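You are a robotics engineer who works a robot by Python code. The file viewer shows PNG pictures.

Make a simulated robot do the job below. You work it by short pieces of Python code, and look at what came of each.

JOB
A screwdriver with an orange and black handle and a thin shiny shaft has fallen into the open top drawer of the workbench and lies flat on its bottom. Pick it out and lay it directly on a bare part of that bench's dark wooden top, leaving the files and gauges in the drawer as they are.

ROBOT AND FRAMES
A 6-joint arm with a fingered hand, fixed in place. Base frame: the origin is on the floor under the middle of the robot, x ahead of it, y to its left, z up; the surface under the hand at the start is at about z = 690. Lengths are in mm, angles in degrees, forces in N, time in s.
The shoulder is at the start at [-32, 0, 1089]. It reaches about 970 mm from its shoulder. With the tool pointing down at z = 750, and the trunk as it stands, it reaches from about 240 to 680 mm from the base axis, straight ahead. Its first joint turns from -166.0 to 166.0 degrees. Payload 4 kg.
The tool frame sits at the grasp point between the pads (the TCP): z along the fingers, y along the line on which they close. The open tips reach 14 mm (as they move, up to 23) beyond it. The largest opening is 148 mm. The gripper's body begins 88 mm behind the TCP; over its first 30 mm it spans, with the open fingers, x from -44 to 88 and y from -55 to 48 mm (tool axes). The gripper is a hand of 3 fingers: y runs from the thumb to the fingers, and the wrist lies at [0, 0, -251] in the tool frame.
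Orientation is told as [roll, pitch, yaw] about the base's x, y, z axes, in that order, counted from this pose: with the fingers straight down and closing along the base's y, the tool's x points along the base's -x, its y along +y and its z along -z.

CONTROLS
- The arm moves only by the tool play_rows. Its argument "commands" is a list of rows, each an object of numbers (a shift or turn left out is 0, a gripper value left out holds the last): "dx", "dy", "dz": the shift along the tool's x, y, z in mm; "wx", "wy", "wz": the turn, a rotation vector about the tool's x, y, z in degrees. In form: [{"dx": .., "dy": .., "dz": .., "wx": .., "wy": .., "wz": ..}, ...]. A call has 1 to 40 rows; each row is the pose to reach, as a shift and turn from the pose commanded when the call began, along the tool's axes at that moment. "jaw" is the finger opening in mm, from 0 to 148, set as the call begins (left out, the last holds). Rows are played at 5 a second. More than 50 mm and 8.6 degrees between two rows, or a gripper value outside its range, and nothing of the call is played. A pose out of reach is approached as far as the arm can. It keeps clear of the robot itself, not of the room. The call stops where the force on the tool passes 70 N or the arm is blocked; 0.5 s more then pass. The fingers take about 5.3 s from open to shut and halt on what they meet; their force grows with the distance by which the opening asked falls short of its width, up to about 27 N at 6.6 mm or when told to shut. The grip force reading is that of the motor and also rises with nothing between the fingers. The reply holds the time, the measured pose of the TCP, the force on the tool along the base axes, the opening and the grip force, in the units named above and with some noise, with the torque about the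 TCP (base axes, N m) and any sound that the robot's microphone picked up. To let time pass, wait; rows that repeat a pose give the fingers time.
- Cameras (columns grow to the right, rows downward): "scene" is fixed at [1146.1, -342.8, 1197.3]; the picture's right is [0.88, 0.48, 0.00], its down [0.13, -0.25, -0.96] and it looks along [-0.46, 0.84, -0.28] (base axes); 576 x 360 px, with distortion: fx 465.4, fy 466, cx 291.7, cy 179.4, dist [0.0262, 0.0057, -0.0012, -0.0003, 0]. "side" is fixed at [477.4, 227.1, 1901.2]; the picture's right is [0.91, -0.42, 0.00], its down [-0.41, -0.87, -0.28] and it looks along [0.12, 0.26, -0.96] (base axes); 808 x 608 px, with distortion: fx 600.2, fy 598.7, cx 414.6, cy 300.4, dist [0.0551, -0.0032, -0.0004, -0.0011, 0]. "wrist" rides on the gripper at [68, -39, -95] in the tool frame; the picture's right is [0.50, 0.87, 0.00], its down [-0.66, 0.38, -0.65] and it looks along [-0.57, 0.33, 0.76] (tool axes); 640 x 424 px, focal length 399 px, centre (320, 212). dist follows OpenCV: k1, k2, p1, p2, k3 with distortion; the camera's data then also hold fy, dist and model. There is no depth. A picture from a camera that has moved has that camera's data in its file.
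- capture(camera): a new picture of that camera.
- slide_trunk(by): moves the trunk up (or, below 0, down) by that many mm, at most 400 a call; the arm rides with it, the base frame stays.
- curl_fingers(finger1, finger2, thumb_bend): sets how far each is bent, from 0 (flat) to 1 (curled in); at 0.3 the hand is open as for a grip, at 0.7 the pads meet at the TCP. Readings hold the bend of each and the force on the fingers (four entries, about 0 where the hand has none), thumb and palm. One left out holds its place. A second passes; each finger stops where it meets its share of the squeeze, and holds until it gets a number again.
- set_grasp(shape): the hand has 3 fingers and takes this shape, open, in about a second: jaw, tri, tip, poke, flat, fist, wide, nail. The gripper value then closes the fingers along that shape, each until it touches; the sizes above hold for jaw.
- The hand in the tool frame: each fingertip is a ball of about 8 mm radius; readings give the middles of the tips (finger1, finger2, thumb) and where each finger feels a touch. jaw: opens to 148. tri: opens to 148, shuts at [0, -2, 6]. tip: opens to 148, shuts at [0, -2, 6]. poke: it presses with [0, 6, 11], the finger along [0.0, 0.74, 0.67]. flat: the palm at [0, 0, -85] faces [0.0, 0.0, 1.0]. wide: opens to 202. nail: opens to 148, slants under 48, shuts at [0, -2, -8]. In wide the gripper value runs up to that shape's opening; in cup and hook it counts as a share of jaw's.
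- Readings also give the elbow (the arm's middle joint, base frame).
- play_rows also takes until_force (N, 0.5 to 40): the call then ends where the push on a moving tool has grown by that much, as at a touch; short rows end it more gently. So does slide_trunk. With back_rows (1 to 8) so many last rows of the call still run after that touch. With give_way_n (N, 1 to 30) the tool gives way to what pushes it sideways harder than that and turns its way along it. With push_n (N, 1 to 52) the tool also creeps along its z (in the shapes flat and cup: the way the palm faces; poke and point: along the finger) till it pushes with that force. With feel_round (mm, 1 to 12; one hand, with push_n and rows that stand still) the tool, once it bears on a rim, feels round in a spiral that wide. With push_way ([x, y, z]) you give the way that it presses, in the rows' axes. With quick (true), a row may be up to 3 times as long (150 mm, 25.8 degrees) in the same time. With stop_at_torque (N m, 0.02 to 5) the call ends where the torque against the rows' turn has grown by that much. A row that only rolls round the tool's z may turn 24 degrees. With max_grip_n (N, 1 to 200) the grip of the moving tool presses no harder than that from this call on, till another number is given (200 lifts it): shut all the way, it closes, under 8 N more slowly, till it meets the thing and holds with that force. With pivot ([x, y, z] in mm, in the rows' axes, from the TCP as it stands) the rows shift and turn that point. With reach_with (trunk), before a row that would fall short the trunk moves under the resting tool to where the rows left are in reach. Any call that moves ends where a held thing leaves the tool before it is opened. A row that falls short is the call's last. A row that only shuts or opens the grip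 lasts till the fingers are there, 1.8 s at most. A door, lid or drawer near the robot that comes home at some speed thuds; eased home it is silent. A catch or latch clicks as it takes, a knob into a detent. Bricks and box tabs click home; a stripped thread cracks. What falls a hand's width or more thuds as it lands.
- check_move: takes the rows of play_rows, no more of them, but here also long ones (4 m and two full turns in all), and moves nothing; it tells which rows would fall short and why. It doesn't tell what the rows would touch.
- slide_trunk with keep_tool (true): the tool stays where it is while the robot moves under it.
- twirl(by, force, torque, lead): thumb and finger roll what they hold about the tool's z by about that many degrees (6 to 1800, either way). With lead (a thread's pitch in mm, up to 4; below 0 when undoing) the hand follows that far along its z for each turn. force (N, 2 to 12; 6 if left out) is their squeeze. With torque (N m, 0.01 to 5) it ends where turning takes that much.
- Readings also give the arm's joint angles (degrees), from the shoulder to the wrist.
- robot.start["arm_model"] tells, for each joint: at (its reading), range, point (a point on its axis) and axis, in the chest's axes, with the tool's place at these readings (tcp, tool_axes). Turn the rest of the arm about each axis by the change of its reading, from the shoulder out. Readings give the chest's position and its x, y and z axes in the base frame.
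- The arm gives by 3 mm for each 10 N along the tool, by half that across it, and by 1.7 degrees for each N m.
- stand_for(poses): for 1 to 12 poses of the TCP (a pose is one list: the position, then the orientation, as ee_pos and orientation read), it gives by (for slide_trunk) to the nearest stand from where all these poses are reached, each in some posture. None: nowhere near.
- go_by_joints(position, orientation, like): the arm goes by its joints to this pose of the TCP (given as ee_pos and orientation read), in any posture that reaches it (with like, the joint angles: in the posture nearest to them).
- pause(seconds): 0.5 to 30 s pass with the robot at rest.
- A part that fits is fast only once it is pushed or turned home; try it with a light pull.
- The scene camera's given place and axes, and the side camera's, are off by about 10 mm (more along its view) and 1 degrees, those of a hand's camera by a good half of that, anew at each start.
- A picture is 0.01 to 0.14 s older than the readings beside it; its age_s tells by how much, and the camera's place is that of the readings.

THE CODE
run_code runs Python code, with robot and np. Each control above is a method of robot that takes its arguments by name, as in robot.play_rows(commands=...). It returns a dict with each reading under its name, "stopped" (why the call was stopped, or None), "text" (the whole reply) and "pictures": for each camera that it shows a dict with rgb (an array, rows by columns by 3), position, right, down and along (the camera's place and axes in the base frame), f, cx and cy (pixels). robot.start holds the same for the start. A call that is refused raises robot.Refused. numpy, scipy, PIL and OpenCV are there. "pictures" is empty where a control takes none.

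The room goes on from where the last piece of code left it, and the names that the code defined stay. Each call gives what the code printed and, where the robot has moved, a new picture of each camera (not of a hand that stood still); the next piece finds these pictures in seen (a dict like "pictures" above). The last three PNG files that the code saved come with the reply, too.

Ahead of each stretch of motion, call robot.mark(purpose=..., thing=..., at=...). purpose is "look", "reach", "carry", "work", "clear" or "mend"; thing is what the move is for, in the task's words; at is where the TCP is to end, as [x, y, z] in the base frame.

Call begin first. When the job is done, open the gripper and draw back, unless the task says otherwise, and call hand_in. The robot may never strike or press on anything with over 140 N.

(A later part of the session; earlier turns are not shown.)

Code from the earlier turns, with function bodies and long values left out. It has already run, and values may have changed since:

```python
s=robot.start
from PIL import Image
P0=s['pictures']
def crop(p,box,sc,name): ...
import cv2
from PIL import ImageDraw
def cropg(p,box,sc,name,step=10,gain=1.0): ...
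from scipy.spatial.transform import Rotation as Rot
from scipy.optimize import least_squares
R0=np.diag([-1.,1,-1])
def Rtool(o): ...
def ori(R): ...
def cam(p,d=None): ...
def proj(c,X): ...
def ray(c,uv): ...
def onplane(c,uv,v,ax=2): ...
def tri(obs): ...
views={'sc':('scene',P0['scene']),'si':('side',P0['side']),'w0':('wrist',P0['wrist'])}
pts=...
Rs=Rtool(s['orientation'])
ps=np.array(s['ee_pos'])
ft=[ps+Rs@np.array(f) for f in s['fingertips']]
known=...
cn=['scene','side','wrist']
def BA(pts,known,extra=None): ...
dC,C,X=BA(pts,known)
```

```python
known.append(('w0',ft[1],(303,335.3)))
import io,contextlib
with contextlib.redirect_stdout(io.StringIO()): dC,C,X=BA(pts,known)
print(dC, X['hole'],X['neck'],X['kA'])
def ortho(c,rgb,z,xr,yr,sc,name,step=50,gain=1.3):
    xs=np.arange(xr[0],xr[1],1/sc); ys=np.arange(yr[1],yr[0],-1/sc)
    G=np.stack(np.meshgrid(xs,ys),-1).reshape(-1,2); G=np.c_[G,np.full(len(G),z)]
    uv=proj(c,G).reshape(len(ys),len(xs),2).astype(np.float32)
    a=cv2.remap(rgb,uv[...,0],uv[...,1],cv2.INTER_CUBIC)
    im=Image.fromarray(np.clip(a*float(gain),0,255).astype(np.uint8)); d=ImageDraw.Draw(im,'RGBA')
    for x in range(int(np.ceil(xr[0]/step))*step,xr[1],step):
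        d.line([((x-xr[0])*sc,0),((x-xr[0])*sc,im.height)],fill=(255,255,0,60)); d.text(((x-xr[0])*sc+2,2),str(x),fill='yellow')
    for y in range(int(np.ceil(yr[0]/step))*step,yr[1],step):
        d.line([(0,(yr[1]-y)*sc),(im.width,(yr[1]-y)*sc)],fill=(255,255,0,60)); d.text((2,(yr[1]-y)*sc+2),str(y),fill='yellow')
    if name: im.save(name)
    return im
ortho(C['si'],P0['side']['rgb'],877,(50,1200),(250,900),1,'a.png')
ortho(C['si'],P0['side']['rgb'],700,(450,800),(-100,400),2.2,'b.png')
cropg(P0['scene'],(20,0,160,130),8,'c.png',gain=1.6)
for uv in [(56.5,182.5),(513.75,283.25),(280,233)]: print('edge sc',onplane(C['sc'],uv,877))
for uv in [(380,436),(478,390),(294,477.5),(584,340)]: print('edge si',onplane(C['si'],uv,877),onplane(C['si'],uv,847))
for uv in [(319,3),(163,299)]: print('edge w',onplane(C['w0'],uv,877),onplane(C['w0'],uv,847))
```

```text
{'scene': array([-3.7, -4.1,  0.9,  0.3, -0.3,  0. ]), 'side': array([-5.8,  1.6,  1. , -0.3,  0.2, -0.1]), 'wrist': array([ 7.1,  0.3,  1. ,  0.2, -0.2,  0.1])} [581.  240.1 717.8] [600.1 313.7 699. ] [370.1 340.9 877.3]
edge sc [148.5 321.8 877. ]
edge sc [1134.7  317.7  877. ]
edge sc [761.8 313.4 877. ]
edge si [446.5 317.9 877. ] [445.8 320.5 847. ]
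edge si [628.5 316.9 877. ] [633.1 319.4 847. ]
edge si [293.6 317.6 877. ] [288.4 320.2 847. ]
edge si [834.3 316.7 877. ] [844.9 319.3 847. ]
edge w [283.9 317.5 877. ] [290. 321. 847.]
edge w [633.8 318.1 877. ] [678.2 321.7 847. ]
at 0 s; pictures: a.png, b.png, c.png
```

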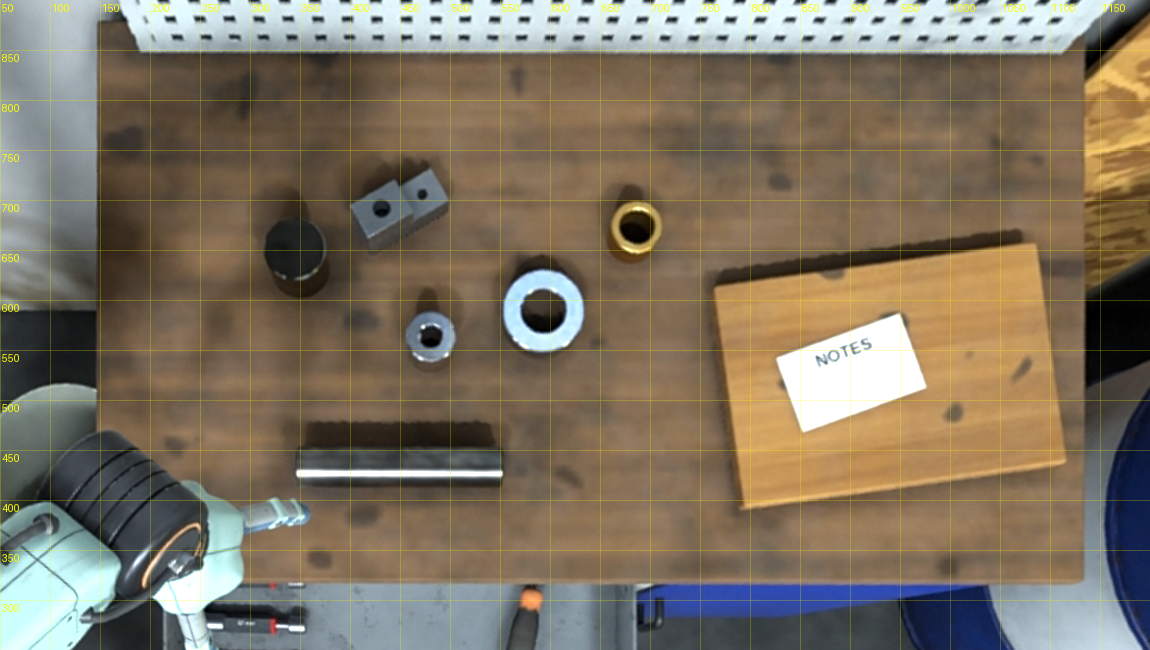

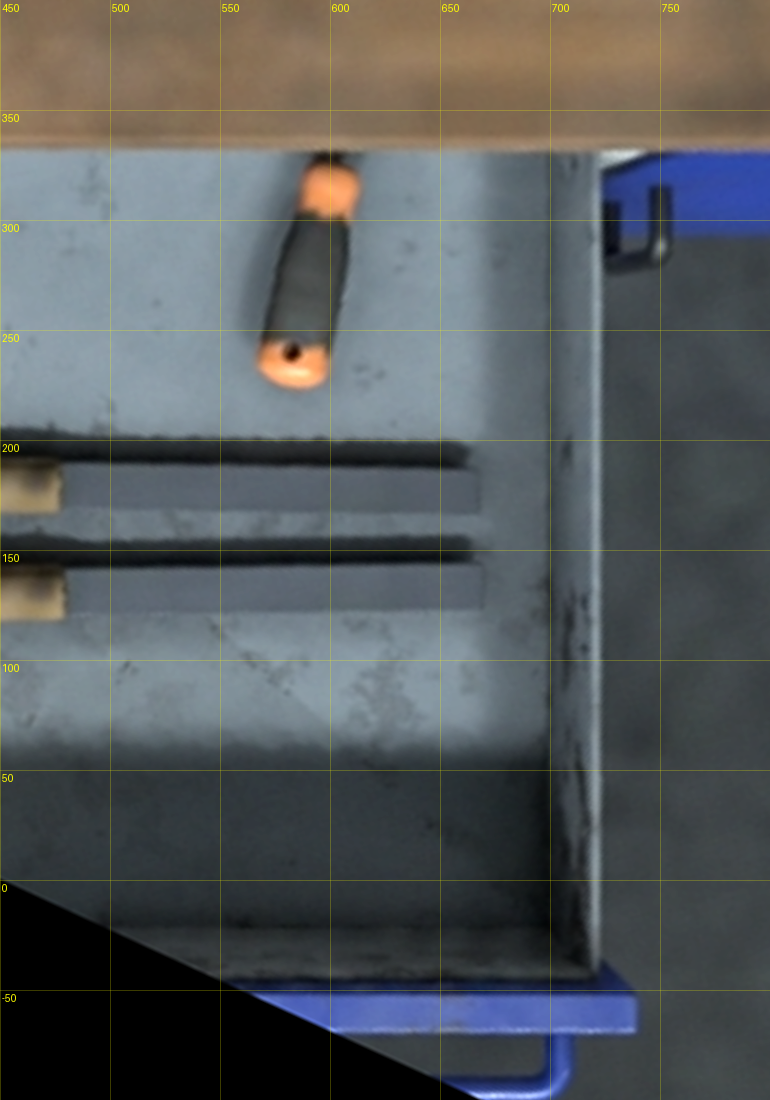

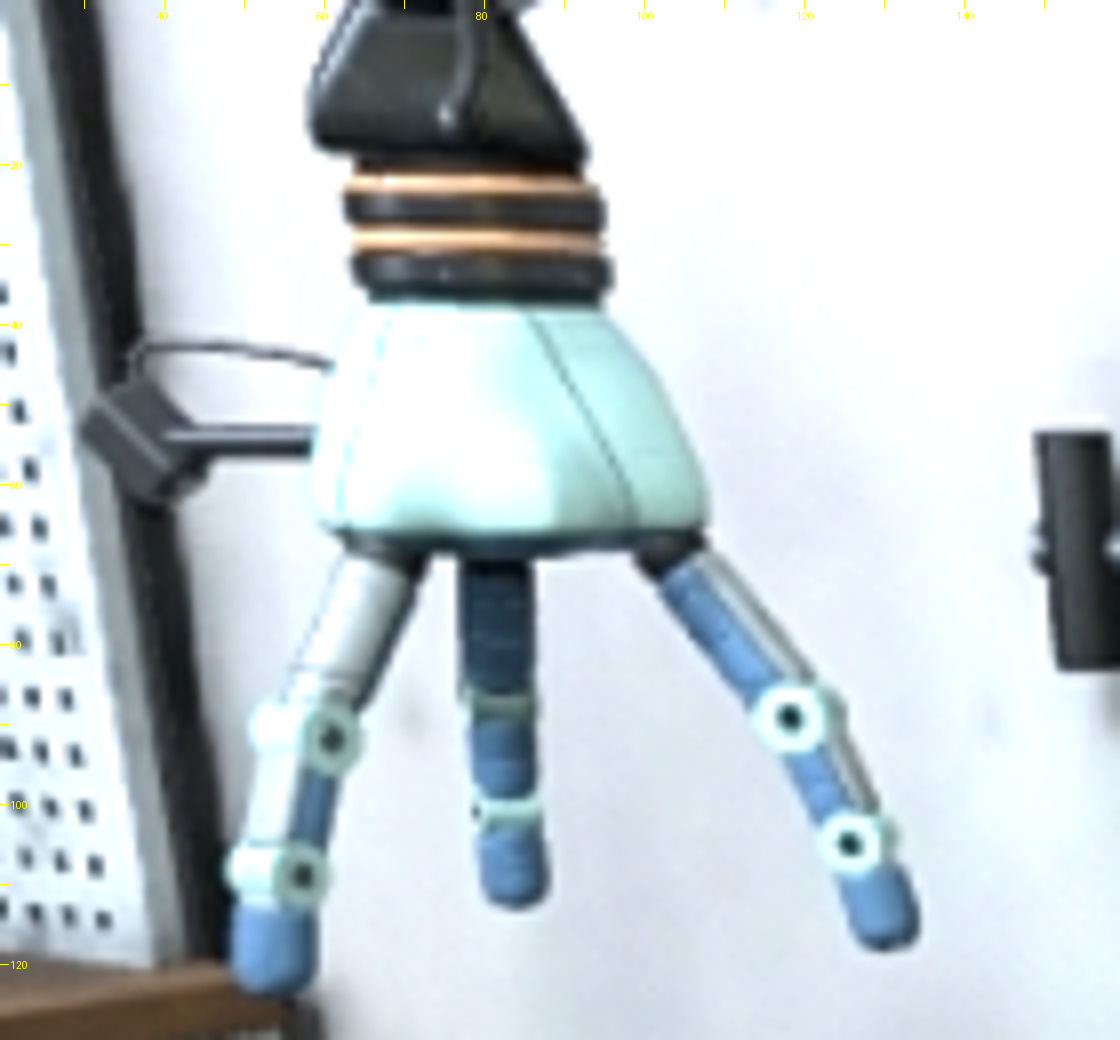

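```python
from scipy.interpolate import PchipInterpolator
print('shaft vis',onplane(C['sc'],(237.5,286.5),695))
print('back wall',[onplane(C['sc'],uv,688) for uv in [(162,254),(245,278)]])
print('wall top',[onplane(C['sc'],uv,702,0) for uv in [(267,263),(147,358)]])
print('rail',[onplane(C['sc'],uv,338,1) for uv in [(267,262),(73,213),(267,245)]])
r=robot.capture(camera='wrist'); print(r['text']); print(r['pictures']['wrist']['position'])
cmd=dict(p=np.array([298.6,317.8,1057.1]),R=Rtool([0,0,0]))
def Rg(yaw,tilt): return Rtool([0,-tilt,yaw])
def rel(p,R):
    d=cmd['R'].T@(np.array(p)-cmd['p']); w=Rot.from_matrix(cmd['R'].T@R).as_rotvec(degrees=True)
    return dict(zip(['dx','dy','dz','wx','wy','wz'],map(float,np.r_[d,w])))
def plan(ctrl,R1,vmax=36,wmax=7,rot=(0,1),nmin=3):
    # Bezier path through control points, eased at both ends
    from math import comb
    Pc=np.array([cmd['p']]+[np.array(c,float) for c in ctrl]); n=len(Pc)-1
    u=np.linspace(0,1,400); B=sum(comb(n,i)*(u**i*(1-u)**(n-i))[:,None]*Pc[i] for i in range(n+1))
    L=np.r_[0,np.cumsum(np.linalg.norm(np.diff(B,axis=0),axis=1))]
    w=Rot.from_matrix(cmd['R'].T@R1).as_rotvec(degrees=True)
    N=max(nmin,int(np.ceil(max(L[-1]/vmax,np.linalg.norm(w)/wmax/(rot[1]-rot[0]))/0.75)))
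    t=np.linspace(0,1,1001); v=np.minimum(1,np.minimum(t,1-t)/0.25); S=np.cumsum(v); S/=S[-1]
    out=[]
    for k in range(1,N+1):
        f=np.interp(k/N,t,S); p=np.array([np.interp(f*L[-1],L,B[:,j]) for j in range(3)])
        g=np.clip((f-rot[0])/(rot[1]-rot[0]),0,1)
        out.append((p,cmd['R']@Rot.from_rotvec(w*g,degrees=True).as_matrix()))
    return out
def play(path,**kw):
    r=robot.play_rows(commands=[rel(p,R) for p,R in path],**kw)
    if r['stopped'] is None: cmd['p'],cmd['R']=np.array(path[-1][0]),path[-1][1]
    else: cmd['p'],cmd['R']=np.array(r['ee_pos']),Rtool(r['orientation'])
    print(r['stopped']); print(r['text']); return r
RG=Rg(77,4); print(np.round(RG,3).tolist())
path=plan([(430,230,1040),(555,190,960),(569,215,810)],RG)
for p,R in path: print(p,ori(R))
rows=[rel(p,R) for p,R in path]+[rel((582,270,712),RG),rel((555,140,770),RG),rel((520,130,950),RG),rel((245,435,950),RG),rel((245,435,900),RG)]
print(robot.check_move(commands=rows)['text'])
print(robot.stand_for(poses=[[582,270,712,0,-4,77]])['text'])
print(robot.stand_for(poses=[[582,270,712,0,-4,77],[640,400,900,0,-4,77]])['text'])
```

```text
shaft vis [613.1 386.9 695. ]
back wall [array([347.2, 439.4, 688. ]), array([598.8, 436.3, 688. ])]
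wall top [array([702. , 365. , 781.7]), array([702. ,  46.6, 777.6])]
rail [array([718.8, 338. , 799.7]), array([169.6, 338. , 798.7]), array([719.3, 338. , 834.8])]
taken
[ 230.3  278.7 1152.1]
[[-0.224, -0.974, 0.016], [-0.972, 0.225, 0.068], [-0.07, -0.0, -0.998]]
[ 302.3  315.3 1056.6] [ 0.  -0.   0.8]
[ 313.3  308.2 1054.9] [ 0.1 -0.1  3.2]
[ 331.7  296.6 1051.4] [ 0.2 -0.3  7.3]
[ 357.6  281.2 1044.9] [ 0.4 -0.6 12.9]
[ 387.1  264.9 1035.2] [ 0.5 -0.9 19.3]
[ 416.4  250.2 1022.6] [ 0.6 -1.3 25.7]
[ 445.   237.1 1006.9] [ 0.7 -1.6 32.1]
[472.3 226.1 987.8] [ 0.7 -2.  38.5]
[497.7 217.4 965.2] [ 0.7 -2.4 44.9]
[520.3 211.4 939. ] [ 0.6 -2.7 51.4]
[539.2 208.2 909.6] [ 0.5 -3.1 57.8]
[553.8 207.9 877.7] [ 0.4 -3.4 64.2]
[562.7 209.9 848.4] [ 0.2 -3.7 69.8]
[566.9 212.4 827.1] [ 0.1 -3.9 73.8]
[568.6 214.3 814.2] [ 0.  -4.  76.2]
[569. 215. 810.] [ 0. -4. 77.]
every row is in reach
fingertips at the last pose, as now bent (base frame): [[189.0, 376.0, 890.0], [221.0, 514.0, 900.0], [325.0, 417.0, 895.0]]
by: -200.0
by: None
at 0 s; pictures: scene, wrist, side
```

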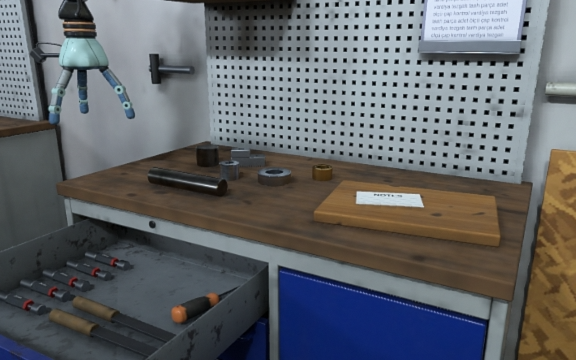

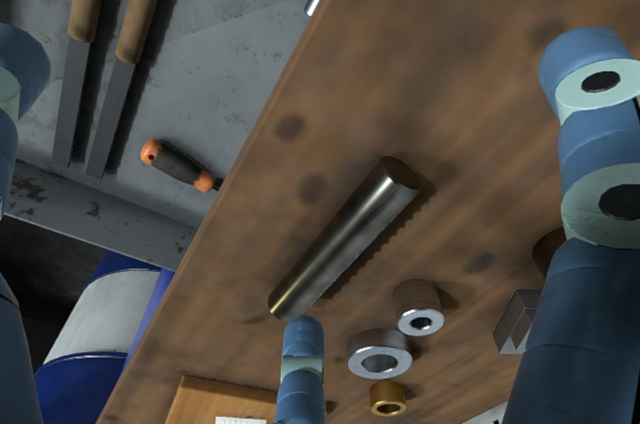

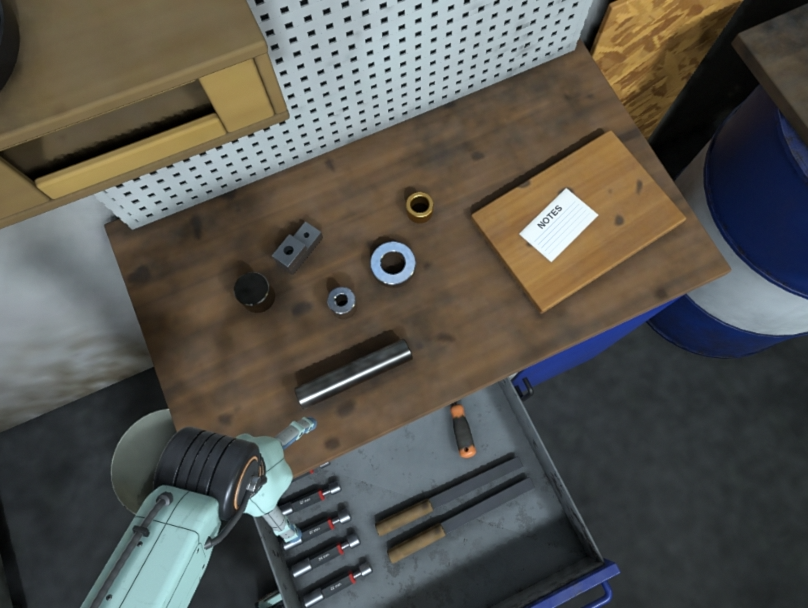

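```python
ck=robot.check_move(commands=[rel(p,R) for p,R in path]+[rel((588,276,704),RG)])['text']; print(ck)
if 'every row is in reach' in ck:
    path=plan([(430,230,1040),(555,190,960),(571,222,790)],RG)
    robot.mark(purpose='reach',thing='screwdriver',at=[571,222,790])
    r1=play(path,jaw=76)
```

```text
every row is in reach
fingertips at the last pose, as now bent (base frame): [[532.0, 216.0, 694.0], [564.0, 355.0, 704.0], [668.0, 258.0, 699.0]]
None
time_s: 3.8
ee_pos: [571.0, 222.8, 790.0]
orientation: [0.1, -3.9, 77.0]
wrist_force: [0.0, 0.4, 0.6]
wrist_torque: [0.0, 0.02, -0.01]
grip_width: 75.5
grasp_force: 0.1
shape: jaw
bend: [0.5, 0.5, 0.5]
finger forces: [0.1, 0.1, 0.0, 0.0, 0.0, 0.0]
fingertips: [[39.3, 23.2, 6.3], [-39.3, 22.3, 6.3], [0.4, -46.3, 6.2]]
joint angles: [-19.0, 52.7, 0.0, 69.1, 0.5, 47.6, -148.6]
elbow: [300.0, 105.6, 1237.1]
joints allow a turn about the tool's z of: [320.0, -20.0]
trunk travel left (down, up): [-241.0, 75.0]
chest position: [-62.0, 0.0, 1093.2]
chest axes: [[0.9871, 0.0, -0.1598], [0.0, 1.0, 0.0], [0.1598, 0.0, 0.9871]]
at 4 s; pictures: scene, wrist, side
```

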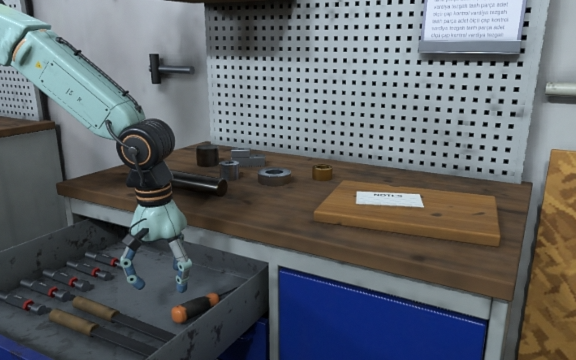

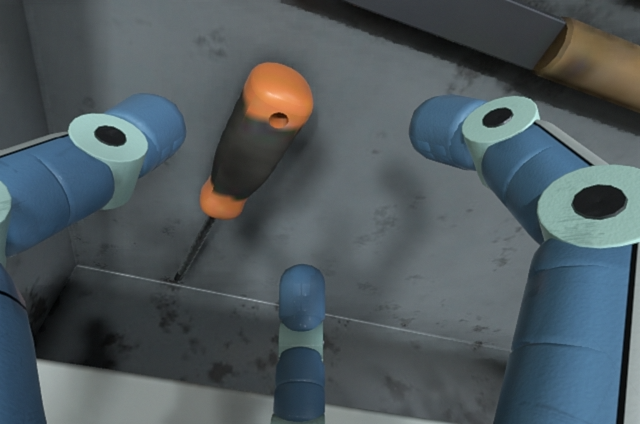

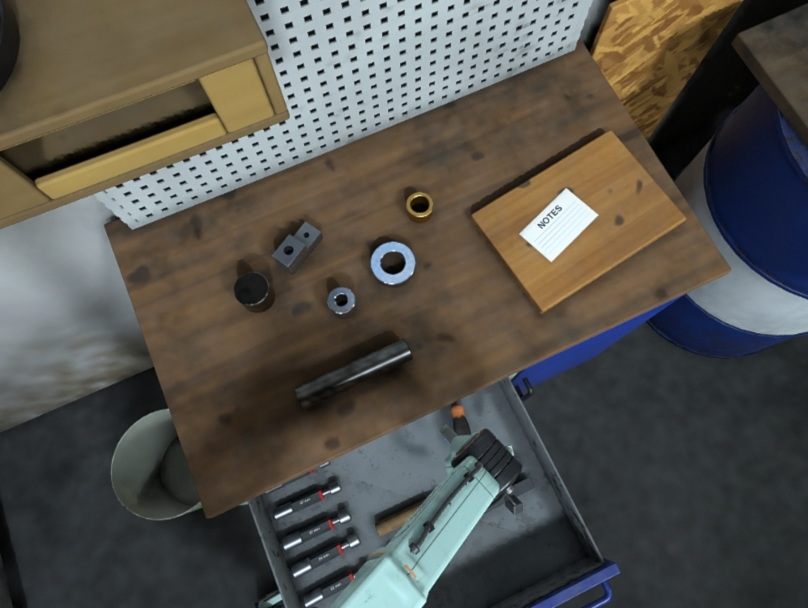

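```python
P1=dict(seen)
print(P1['wrist']['position'])
cropg(P1['wrist'],(80,40,480,340),3,'a.png',gain=1.4)
cropg(P1['scene'],(90,100,270,340),5,'b.png',gain=1.7)
c1=cam(P1['wrist'],dC['wrist'])
ft1=[cmd['p']+cmd['R']@np.array(f) for f in r1['fingertips']]
print(proj(c1,ft1),proj(C['sc'],ft1),proj(C['si'],ft1))
print(proj(c1,[X['hole'],X['neck']]))
```

```text
[593.3 141.7 879.2]
[[438.8 124.7]
 [301.3 280.4]
 [151.4 120.6]] [[139.3 282.8]
 [176.1 265.1]
 [180.3 286.1]] [[460.6 484.2]
 [451.2 439.5]
 [493.4 453.5]]
[[277.9 116. ]
 [223.5 192.4]]
at 4 s; pictures: a.png, b.png
```

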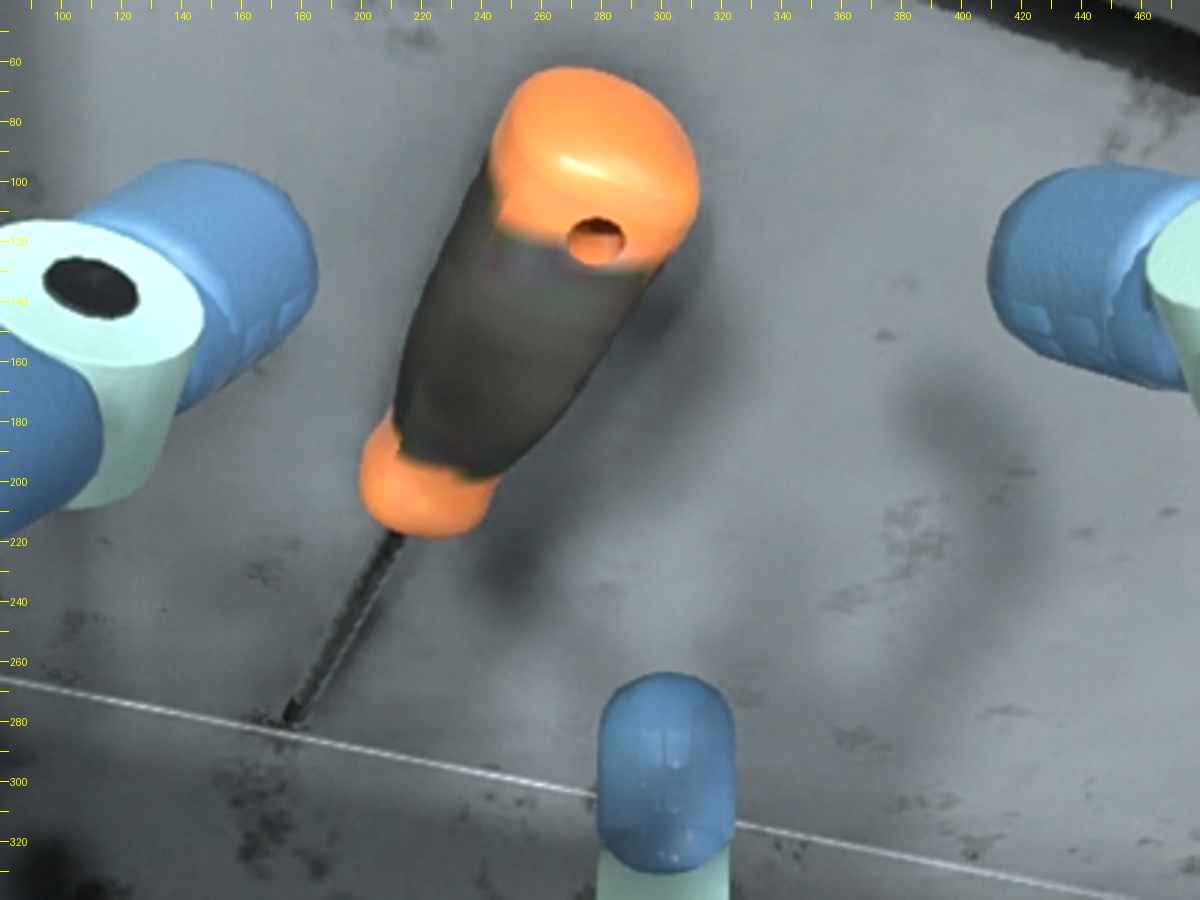

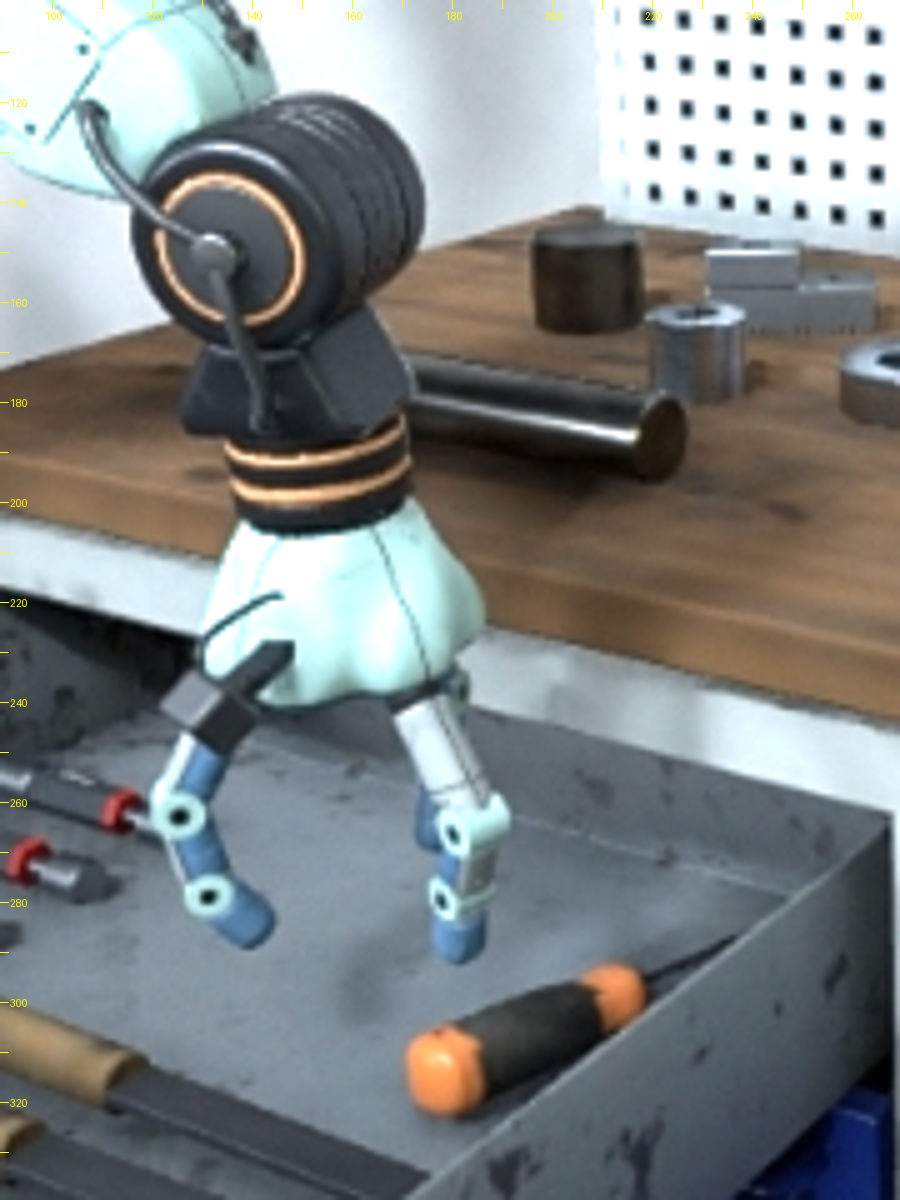

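```python
views['w1']=('wrist',P1['wrist'])
pts['hole']['w1']=(278,119.7)
pw=P1['wrist']['position']-cmd['R']@np.array([68,-39.25,-95]); print('tcp from cam',pw)
ft1=[pw+cmd['R']@np.array(f) for f in [[39.6,22.9,6.3],[-39.6,22.9,6.3],[0,-45.8,6.3]]]
known+= [('sc',ft1[0],(138.9,283.9)),('sc',ft1[2],(181.5,287.1)),('sc',ft1[1],(177.5,264.9))]
with contextlib.redirect_stdout(io.StringIO()): dC,C,X=BA(pts,known)
print(dC,X['hole'],X['neck'],X['kA'],X['f1a'])
print(proj(C['w1'],ft1))
def samp(c,rgb,z,xr,yr):
    G=np.stack(np.meshgrid(np.arange(*xr,1.),np.arange(*yr,1.)),-1); sh=G.shape[:2]; G=np.c_[G.reshape(-1,2),np.full(sh[0]*sh[1],z)]
    uv=proj(c,G).reshape(*sh,2).astype(np.float32)
    a=cv2.remap(rgb.mean(2).astype(np.float32),uv[...,0],uv[...,1],cv2.INTER_LINEAR)
    a=cv2.GaussianBlur(a,(0,0),1.2)-cv2.GaussianBlur(a,(0,0),4); return (a-a.mean())/a.std()
for z in range(676,702,2):
    b=samp(C['w1'],P1['wrist']['rgb'],z,(500,550),(240,315))
    print(z,[round(float((samp(C[v],views[v][1]['rgb'],z,(500,550),(240,315))*b).mean()),2) for v in ['w0','si','sc']])
print('tip',[onplane(C['w1'],(175,280),z) for z in (690,695,700)])
print('back',onplane(C['w1'],(175,285),688),onplane(C['w1'],(440,339),688),onplane(C['w1'],(77,266),688))
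ims=[ortho(C[v],views[v][1]['rgb'],702,(520,660),(200,440),3,None,step=20) for v in ['si','w0','w1']]
W=Image.new('RGB',(sum(i.width for i in ims),ims[0].height))
for k,i in enumerate(ims): W.paste(i,(k*i.width,0))
W.save('a.png')
```

```text
tcp from cam [571.8 223.1 789.2]
{'scene': array([-4.1, -4.5,  3.6,  0.3, -0.2,  0.1]), 'side': array([-5.3,  2.5,  2.4, -0.3,  0.2, -0. ]), 'wrist': array([ 6.9,  0.1,  1. ,  0.2, -0.3,  0.2])} [580.5 241.2 719. ] [599.4 314.4 699.9] [369.8 341.1 877.9] [667.3 188.  698.3]
[[434.  124.5]
 [299.8 280.8]
 [151.  123.3]]
676 [0.03, 0.08, 0.08]
678 [0.0, 0.09, 0.03]
680 [-0.02, 0.11, 0.0]
682 [-0.02, 0.15, 0.02]
684 [0.06, 0.22, 0.09]
686 [0.25, 0.31, 0.16]
688 [0.37, 0.37, 0.18]
690 [0.31, 0.35, 0.15]
692 [0.24, 0.27, 0.08]
694 [0.24, 0.19, -0.0]
696 [0.26, 0.15, -0.04]
698 [0.25, 0.16, -0.04]
700 [0.24, 0.16, 0.02]
tip [array([625.4, 431.2, 690. ]), array([624.3, 423.5, 695. ]), array([623.3, 415.8, 700. ])]
back [625.4 441.6 688. ] [377.7 445.7 688. ] [701.7 441.7 688. ]
at 4 s; pictures: a.png
```

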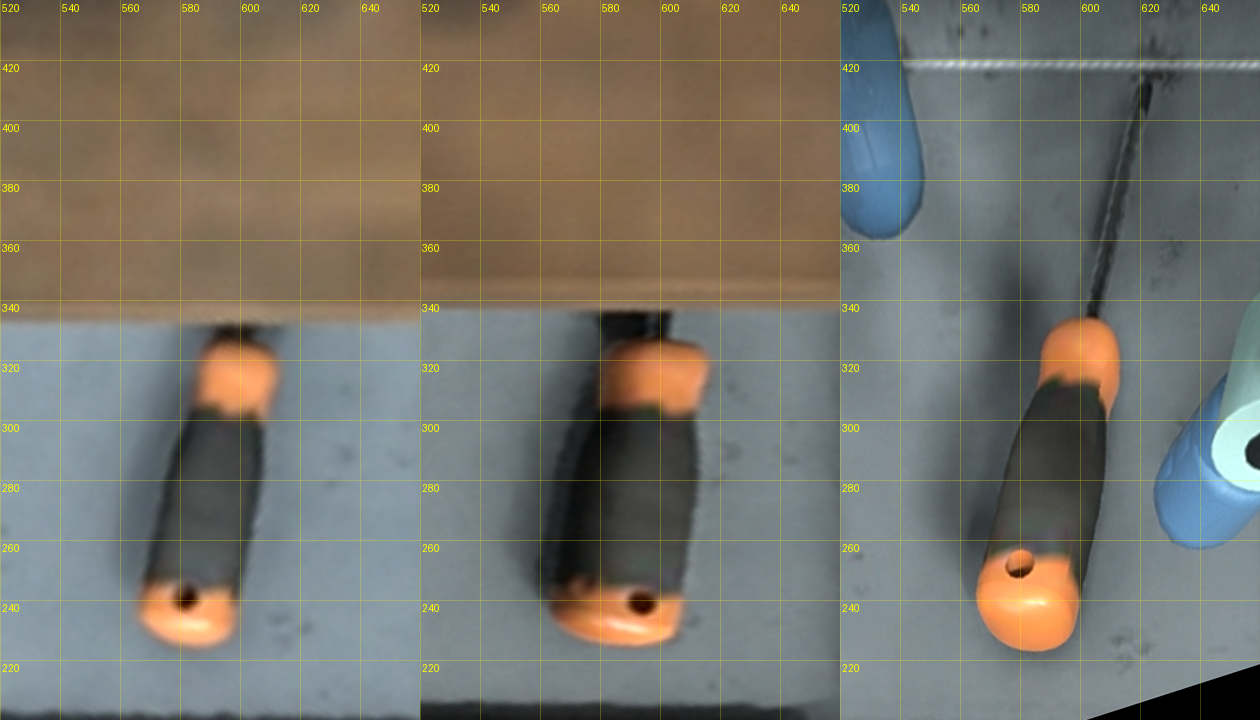

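```python
RG=Rg(77.3,2)
G=np.array([581.3,272.8,706.5])
path=plan([(575,238,742),G],RG,vmax=18)
for p,R in path: print(p)
robot.mark(purpose='reach',thing='screwdriver',at=G.tolist())
r2=play(path)
```

```text
[571.3 223.3 786.1]
[572.4 227.8 774.5]
[573.9 234.7 759.6]
[575.6 242.6 745.2]
[577.4 251.7 731.5]
[579.3 261.8 718.6]
[580.8 270.  709.4]
[581.3 272.8 706.5]
None
time_s: 5.9
ee_pos: [582.4, 274.4, 707.2]
orientation: [-0.1, -2.0, 77.4]
wrist_force: [0.0, -0.2, 0.2]
wrist_torque: [0.0, 0.02, 0.01]
grip_width: 75.5
grasp_force: 0.1
shape: jaw
bend: [0.5, 0.5, 0.5]
finger forces: [0.1, 0.0, 0.0, 0.0, 0.0, 0.0]
fingertips: [[39.3, 23.2, 6.3], [-39.3, 22.3, 6.3], [0.4, -46.3, 6.2]]
joint angles: [-23.0, 67.6, 0.0, 52.5, -2.6, 50.2, -143.0]
elbow: [310.7, 140.4, 1144.1]
joints allow a turn about the tool's z of: [310.0, -30.0]
trunk travel left (down, up): [-241.0, 75.0]
chest position: [-62.0, 0.1, 1093.2]
chest axes: [[0.9872, 0.0, -0.1598], [0.0, 1.0, -0.0001], [0.1598, 0.0001, 0.9872]]
at 6 s; pictures: scene, wrist, side
```

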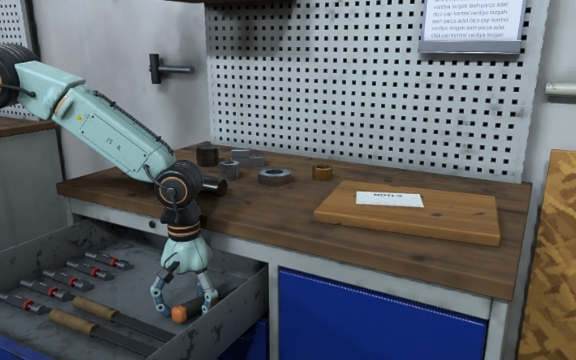

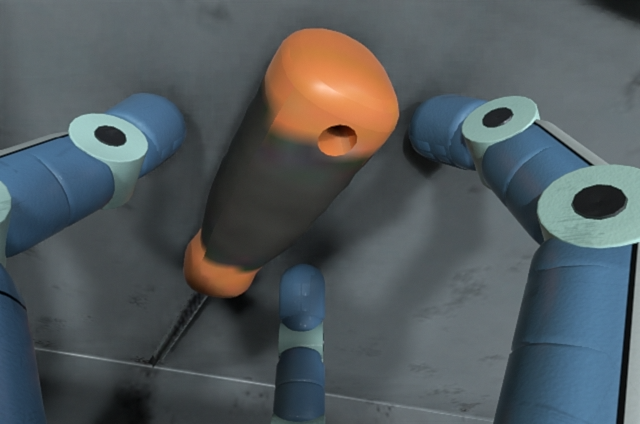

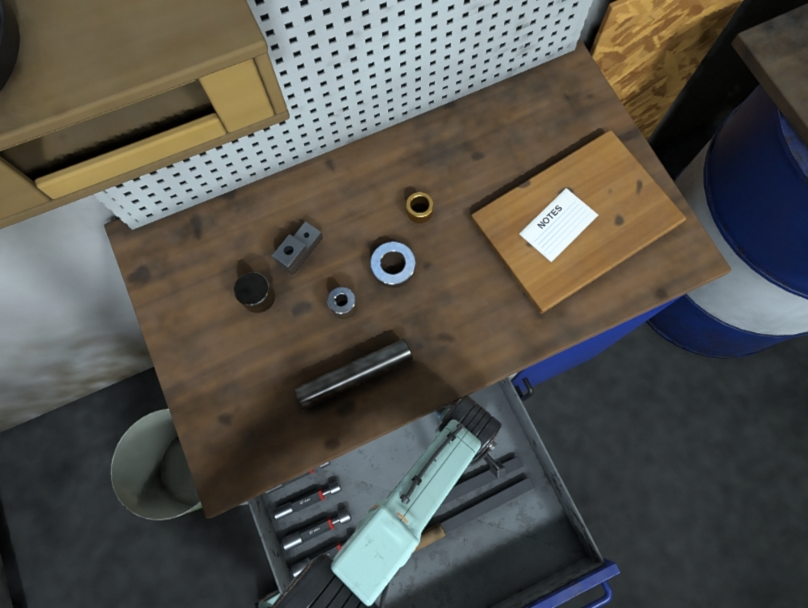

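```python
P2=dict(seen)
c2=cam(P2['wrist'],dC['wrist'])
print('hole',tri([(c2,(337.5,140)),(C['w1'],(278,119.7)),(C['si'],(465.9,449.1))]),proj(c2,X['hole']))
robot.mark(purpose='reach',thing='screwdriver',at=G.tolist())
r3=play([(cmd['p'],cmd['R'])]*3,jaw=0,max_grip_n=16)
```

```text
hole [580.4 240.9 719.9] [[336.7 137.8]]
None
time_s: 8.8
ee_pos: [582.2, 274.2, 706.8]
orientation: [-0.1, -2.0, 77.4]
wrist_force: [-0.1, -0.5, -0.4]
mean force: [-0.05, -0.08, 0.01]
wrist_torque: [-0.03, 0.01, -0.03]
grip_width: 39.9
grasp_force: 10.7
shape: jaw
bend: [0.61, 0.64, 0.58]
finger forces: [12.1, 7.0, 0.0, 0.0, 13.2, 0.0]
fingertips: [[22.4, 14.6, 5.2], [-16.4, 11.4, 4.5], [0.4, -28.4, 6.2]]
touch: [[19.4, 10.7, 4.4], [-15.9, 6.2, 3.1], [-1.7, -24.2, 3.2]]
joint angles: [-23.0, 67.6, 0.0, 52.6, -2.6, 50.2, -143.0]
elbow: [315.2, 141.4, 1141.5]
joints allow a turn about the tool's z of: [310.0, -30.0]
trunk travel left (down, up): [-241.0, 75.0]
chest position: [-61.9, 0.0, 1093.2]
chest axes: [[0.9871, 0.0, -0.1599], [0.0, 1.0, 0.0], [0.1599, 0.0, 0.9871]]
at 9 s; pictures: scene, wrist, side
```

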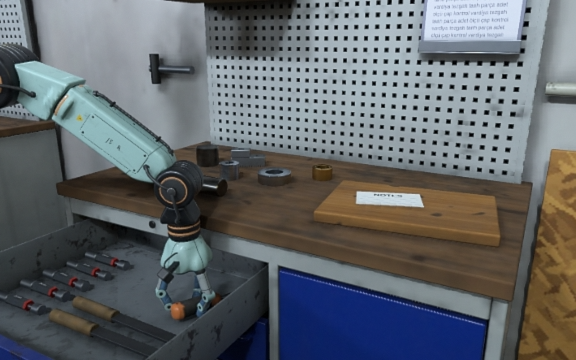

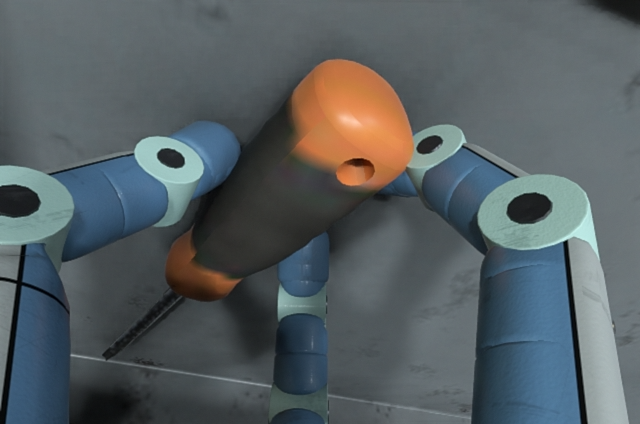

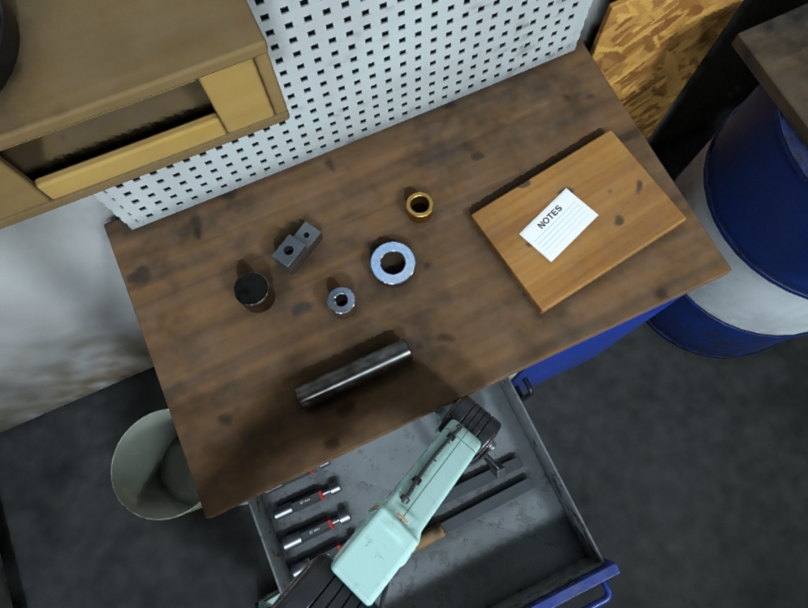

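```python
P3=dict(seen)
c3=cam(P3['wrist'],dC['wrist'])
print('tip',[onplane(c3,(105,357),z) for z in (691,695,700)])
B=np.array([530,125,785.])
path=plan([(580,268,752),(560,205,750),(540,135,752),B],RG,vmax=24)
for p,R in path: print(p)
robot.mark(purpose='carry',thing='screwdriver',at=B.tolist())
r4=play(path)
```

```text
tip [array([650.5, 433.2, 691. ]), array([648.5, 424.3, 695. ]), array([646.1, 413.2, 700. ])]
[581.1 272.2 710.6]
[579.8 267.7 721.9]
[575.3 253.4 735.2]
[569.2 233.4 743.4]
[562.6 212.5 748.5]
[555.9 191.4 752.6]
[549.  170.4 756.9]
[541.9 150.  763.1]
[535.2 133.6 772.4]
[531.2 126.4 781.4]
[530. 125. 785.]
None
time_s: 11.4
ee_pos: [530.5, 123.3, 786.7]
orientation: [-0.1, -2.0, 77.4]
wrist_force: [0.0, -0.6, -0.2]
wrist_torque: [-0.01, 0.0, 0.0]
grip_width: 39.6
grasp_force: 15.4
shape: jaw
bend: [0.61, 0.64, 0.58]
finger forces: [13.4, 8.4, 0.0, 0.0, 16.7, 0.1]
fingertips: [[21.6, 12.0, 4.6], [-16.7, 10.1, 4.0], [0.4, -28.4, 6.2]]
touch: [[20.4, 8.1, 4.7], [-16.0, 4.2, 2.7], [-1.2, -25.2, 3.2]]
joint angles: [-11.6, 44.6, 0.0, 87.2, -0.1, 38.2, -155.8]
elbow: [285.1, 59.1, 1279.7]
joints allow a turn about the tool's z of: [320.0, -10.0]
trunk travel left (down, up): [-241.0, 75.0]
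chest position: [-62.0, 0.0, 1093.2]
chest axes: [[0.9871, 0.0, -0.1598], [0.0, 1.0, 0.0], [0.1598, 0.0, 0.9871]]
at 11 s; pictures: scene, wrist, side
```

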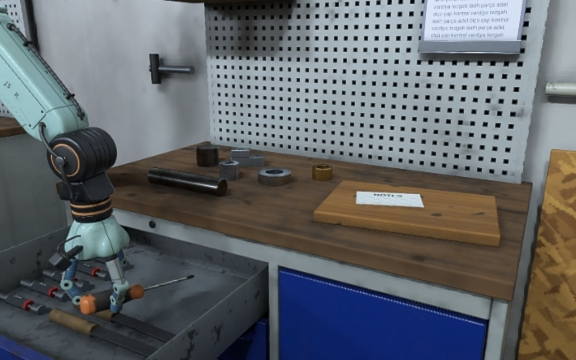

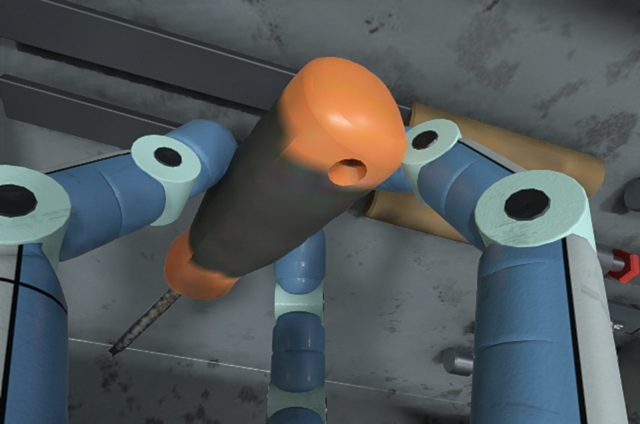

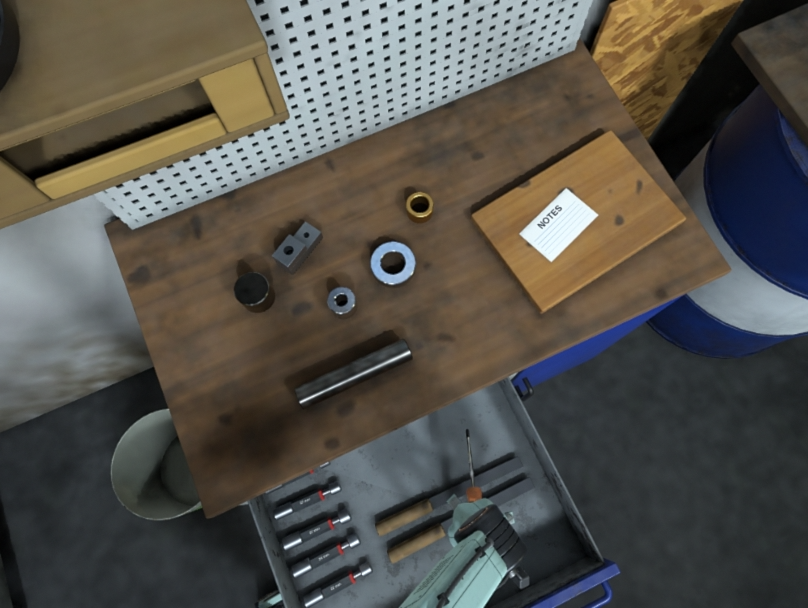

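```python
P4=dict(seen)
c4=cam(P4['wrist'],dC['wrist'])
pw=P4['wrist']['position']-cmd['R']@np.array([68,-39.25,-95]); print(pw)
def T(obs):
    x=tri(obs); return x,[np.round(proj(c,x)[0]-uv,1).tolist() for c,uv in obs]
tip,e=T([(c4,(111,352)),(C['sc'],(193.5,276)),(C['si'],(467.5,429))]); print('tip',tip,e,cmd['R'].T@(tip-pw))
neck,e=T([(c4,(202,264)),(C['sc'],(135,292)),(C['si'],(474,494))]); print('neck',neck,e,cmd['R'].T@(neck-pw))
butt,e=T([(c4,(343,120)),(C['sc'],(88,304))]); print('butt',butt,e,cmd['R'].T@(butt-pw))
tipT=cmd['R'].T@(tip-pw); buttT=cmd['R'].T@(butt-pw)
cropg(P4['scene'],(40,230,220,340),6,'a.png',gain=1.7)
cropg(P4['side'],(420,410,540,530),6,'b.png',gain=1.4)
RP=Rg(88,2)
H=np.array([240,440,915.])
path=plan([(520,120,1000),(400,150,985),(240,440,1030),H],RP,vmax=38)
for p,R in path: print(p,'tip',p+R@tipT)
print(robot.check_move(commands=[rel(p,R) for p,R in path]+[rel((240,440,890),RP)])['text'])
```

```text
[529.3 124.1 785.9]
tip [593.9 271.6 771.8] [[-1.2, -2.2], [-0.3, -0.5], [-0.3, -0.2]] [-157.5  -30.6   19.6]
neck [553.7 166.3 781.5] [[0.7, -5.6], [0.0, -1.1], [0.0, -0.4]] [-46.4 -14.5   6.1]
butt [525.2  93.5 786.5] [[-1.0, 1.3], [-0.2, 0.2]] [30.7 -2.8 -1.6]
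[529.8 124.9 788.6] tip [594.3 272.5 774.5]
[529.1 124.7 799.3] tip [593.1 272.5 785.3]
[527.4 124.6 817.1] tip [590.5 272.8 803. ]
[523.5 125.  841.8] tip [585.4 273.7 827.7]
[515.4 127.3 872.7] tip [575.8 276.6 858.6]
[500.6 134.  906. ] tip [559.2 284.  891.9]
[479.8 146.8 934.1] tip [536.6 297.5 920.1]
[455.3 165.5 955. ] tip [510.3 316.8 941. ]
[429.6 188.4 969.4] tip [482.9 340.4 955.3]
[404.2 214.  978.9] tip [455.6 366.7 964.8]
[379.5 241.4 984.9] tip [429.1 394.6 970.8]
[355.7 270.  988.1] tip [403.5 423.8 974. ]
[332.7 299.5 988.8] tip [378.7 453.8 974.7]
[310.7 329.6 987. ] tip [354.9 484.5 972.9]
[289.7 360.1 982.3] tip [332.  515.5 968.2]
[270.  390.3 973.5] tip [310.5 546.1 959.4]
[254.6 415.  960.5] tip [293.6 571.3 946.4]
[245.1 431.1 944.5] tip [282.7 587.7 930.4]
[241.  438.3 928.9] tip [277.8 595.  914.8]
[240.1 439.9 918.5] tip [276.3 596.8 904.4]
[240. 440. 915.] tip [276.1 597.  900.9]
every row is in reach
fingertips at the last pose, as now bent (base frame): [[227.0, 419.0, 885.0], [230.0, 457.0, 887.0], [269.0, 439.0, 885.0]]
at 11 s; pictures: scene, wrist, side, a.png, b.png
```

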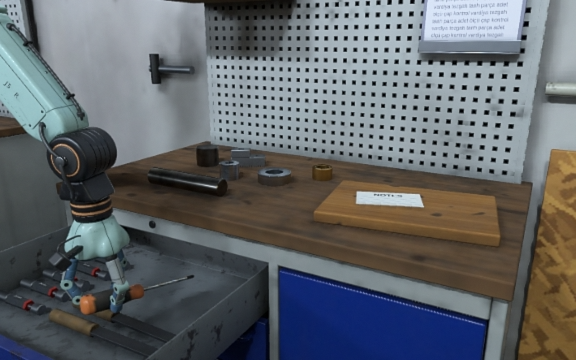

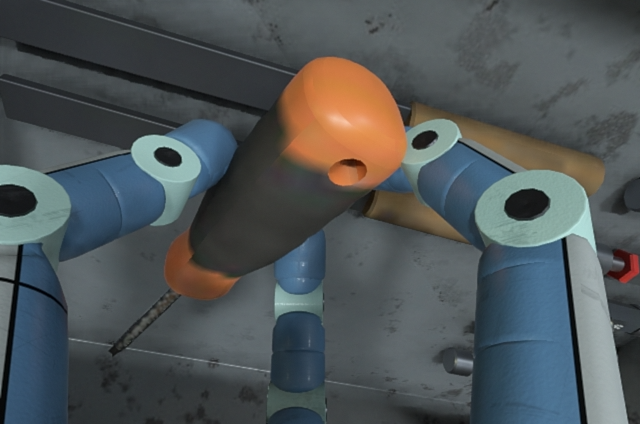

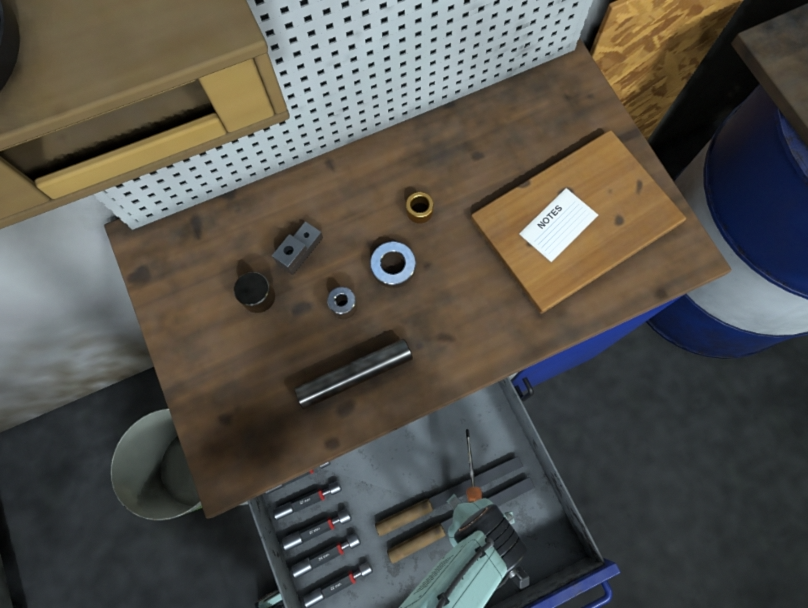

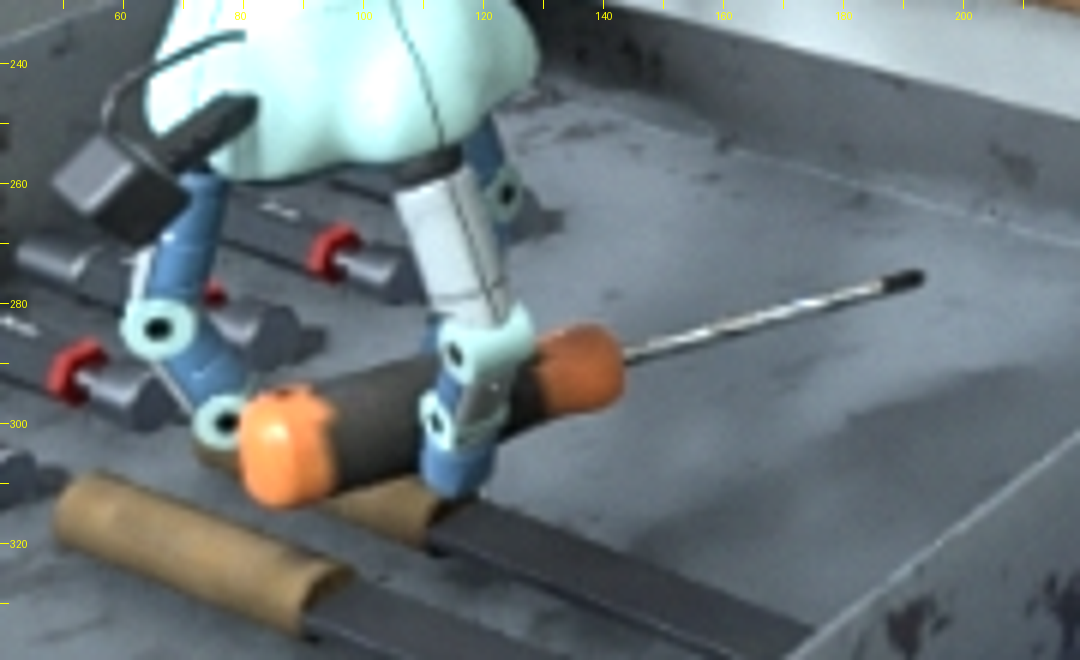

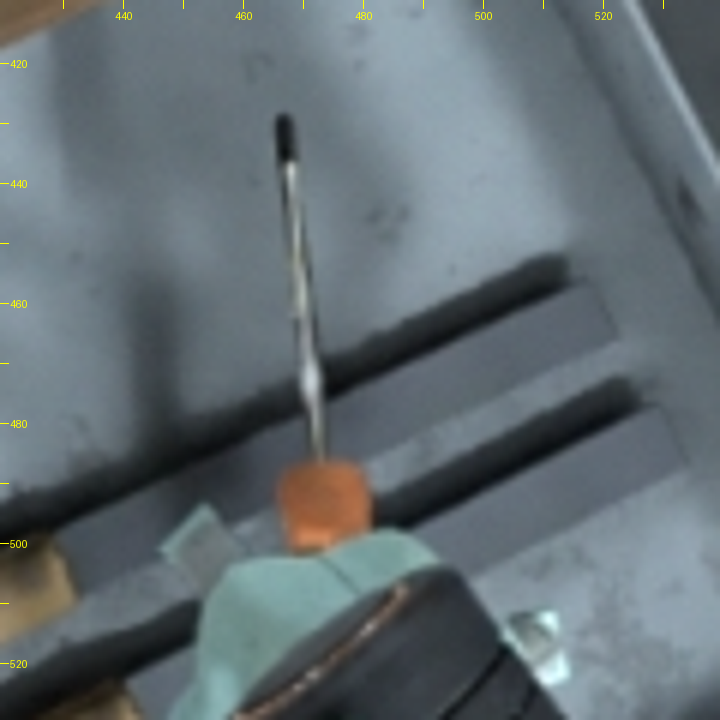

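```python
RP=Rg(88,3.7)
H=np.array([240,435,907.])
path=plan([(520,120,1000),(400,150,985),(240,435,1030),H],RP,vmax=36)
robot.mark(purpose='carry',thing='screwdriver',at=[240,435,894])
r5=play(path)
if r5['stopped'] is None and r5['grip_width']>33:
    r6=play([(H-[0,0,k],RP) for k in (3,6,8,9.5,11,12,13,14,15,16,17)],until_force=2.5)
```

```text
stopped in row 22: the held thing left the tool; the commanded pose is now the measured one
time_s: 16.0
ee_pos: [239.7, 434.9, 910.4]
orientation: [0.2, -3.5, 87.7]
wrist_force: [-0.1, -0.1, 0.7]
wrist_torque: [0.02, 0.04, 0.0]
grip_width: 8.5
grasp_force: 0.0
shape: jaw
bend: [0.68, 0.68, 0.68]
finger forces: [0.0, 0.1, 0.1, 0.1, 0.1, 0.1]
fingertips: [[11.6, 6.3, 5.3], [-9.8, 5.6, 4.7], [-0.2, -11.5, 6.1]]
joint angles: [-58.4, 27.6, 0.0, 104.0, -9.0, 40.8, -113.2]
elbow: [126.9, 176.9, 1383.3]
joints allow a turn about the tool's z of: [280.0, -60.0]
trunk travel left (down, up): [-241.0, 75.0]
chest position: [-62.0, 0.2, 1093.2]
chest axes: [[0.9871, 0.0, -0.1599], [0.0, 1.0, -0.0002], [0.1599, 0.0002, 0.9871]]
stopped in row 22: the held thing left the tool; the commanded pose is now the measured one
at 16 s; pictures: scene, wrist, side
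```

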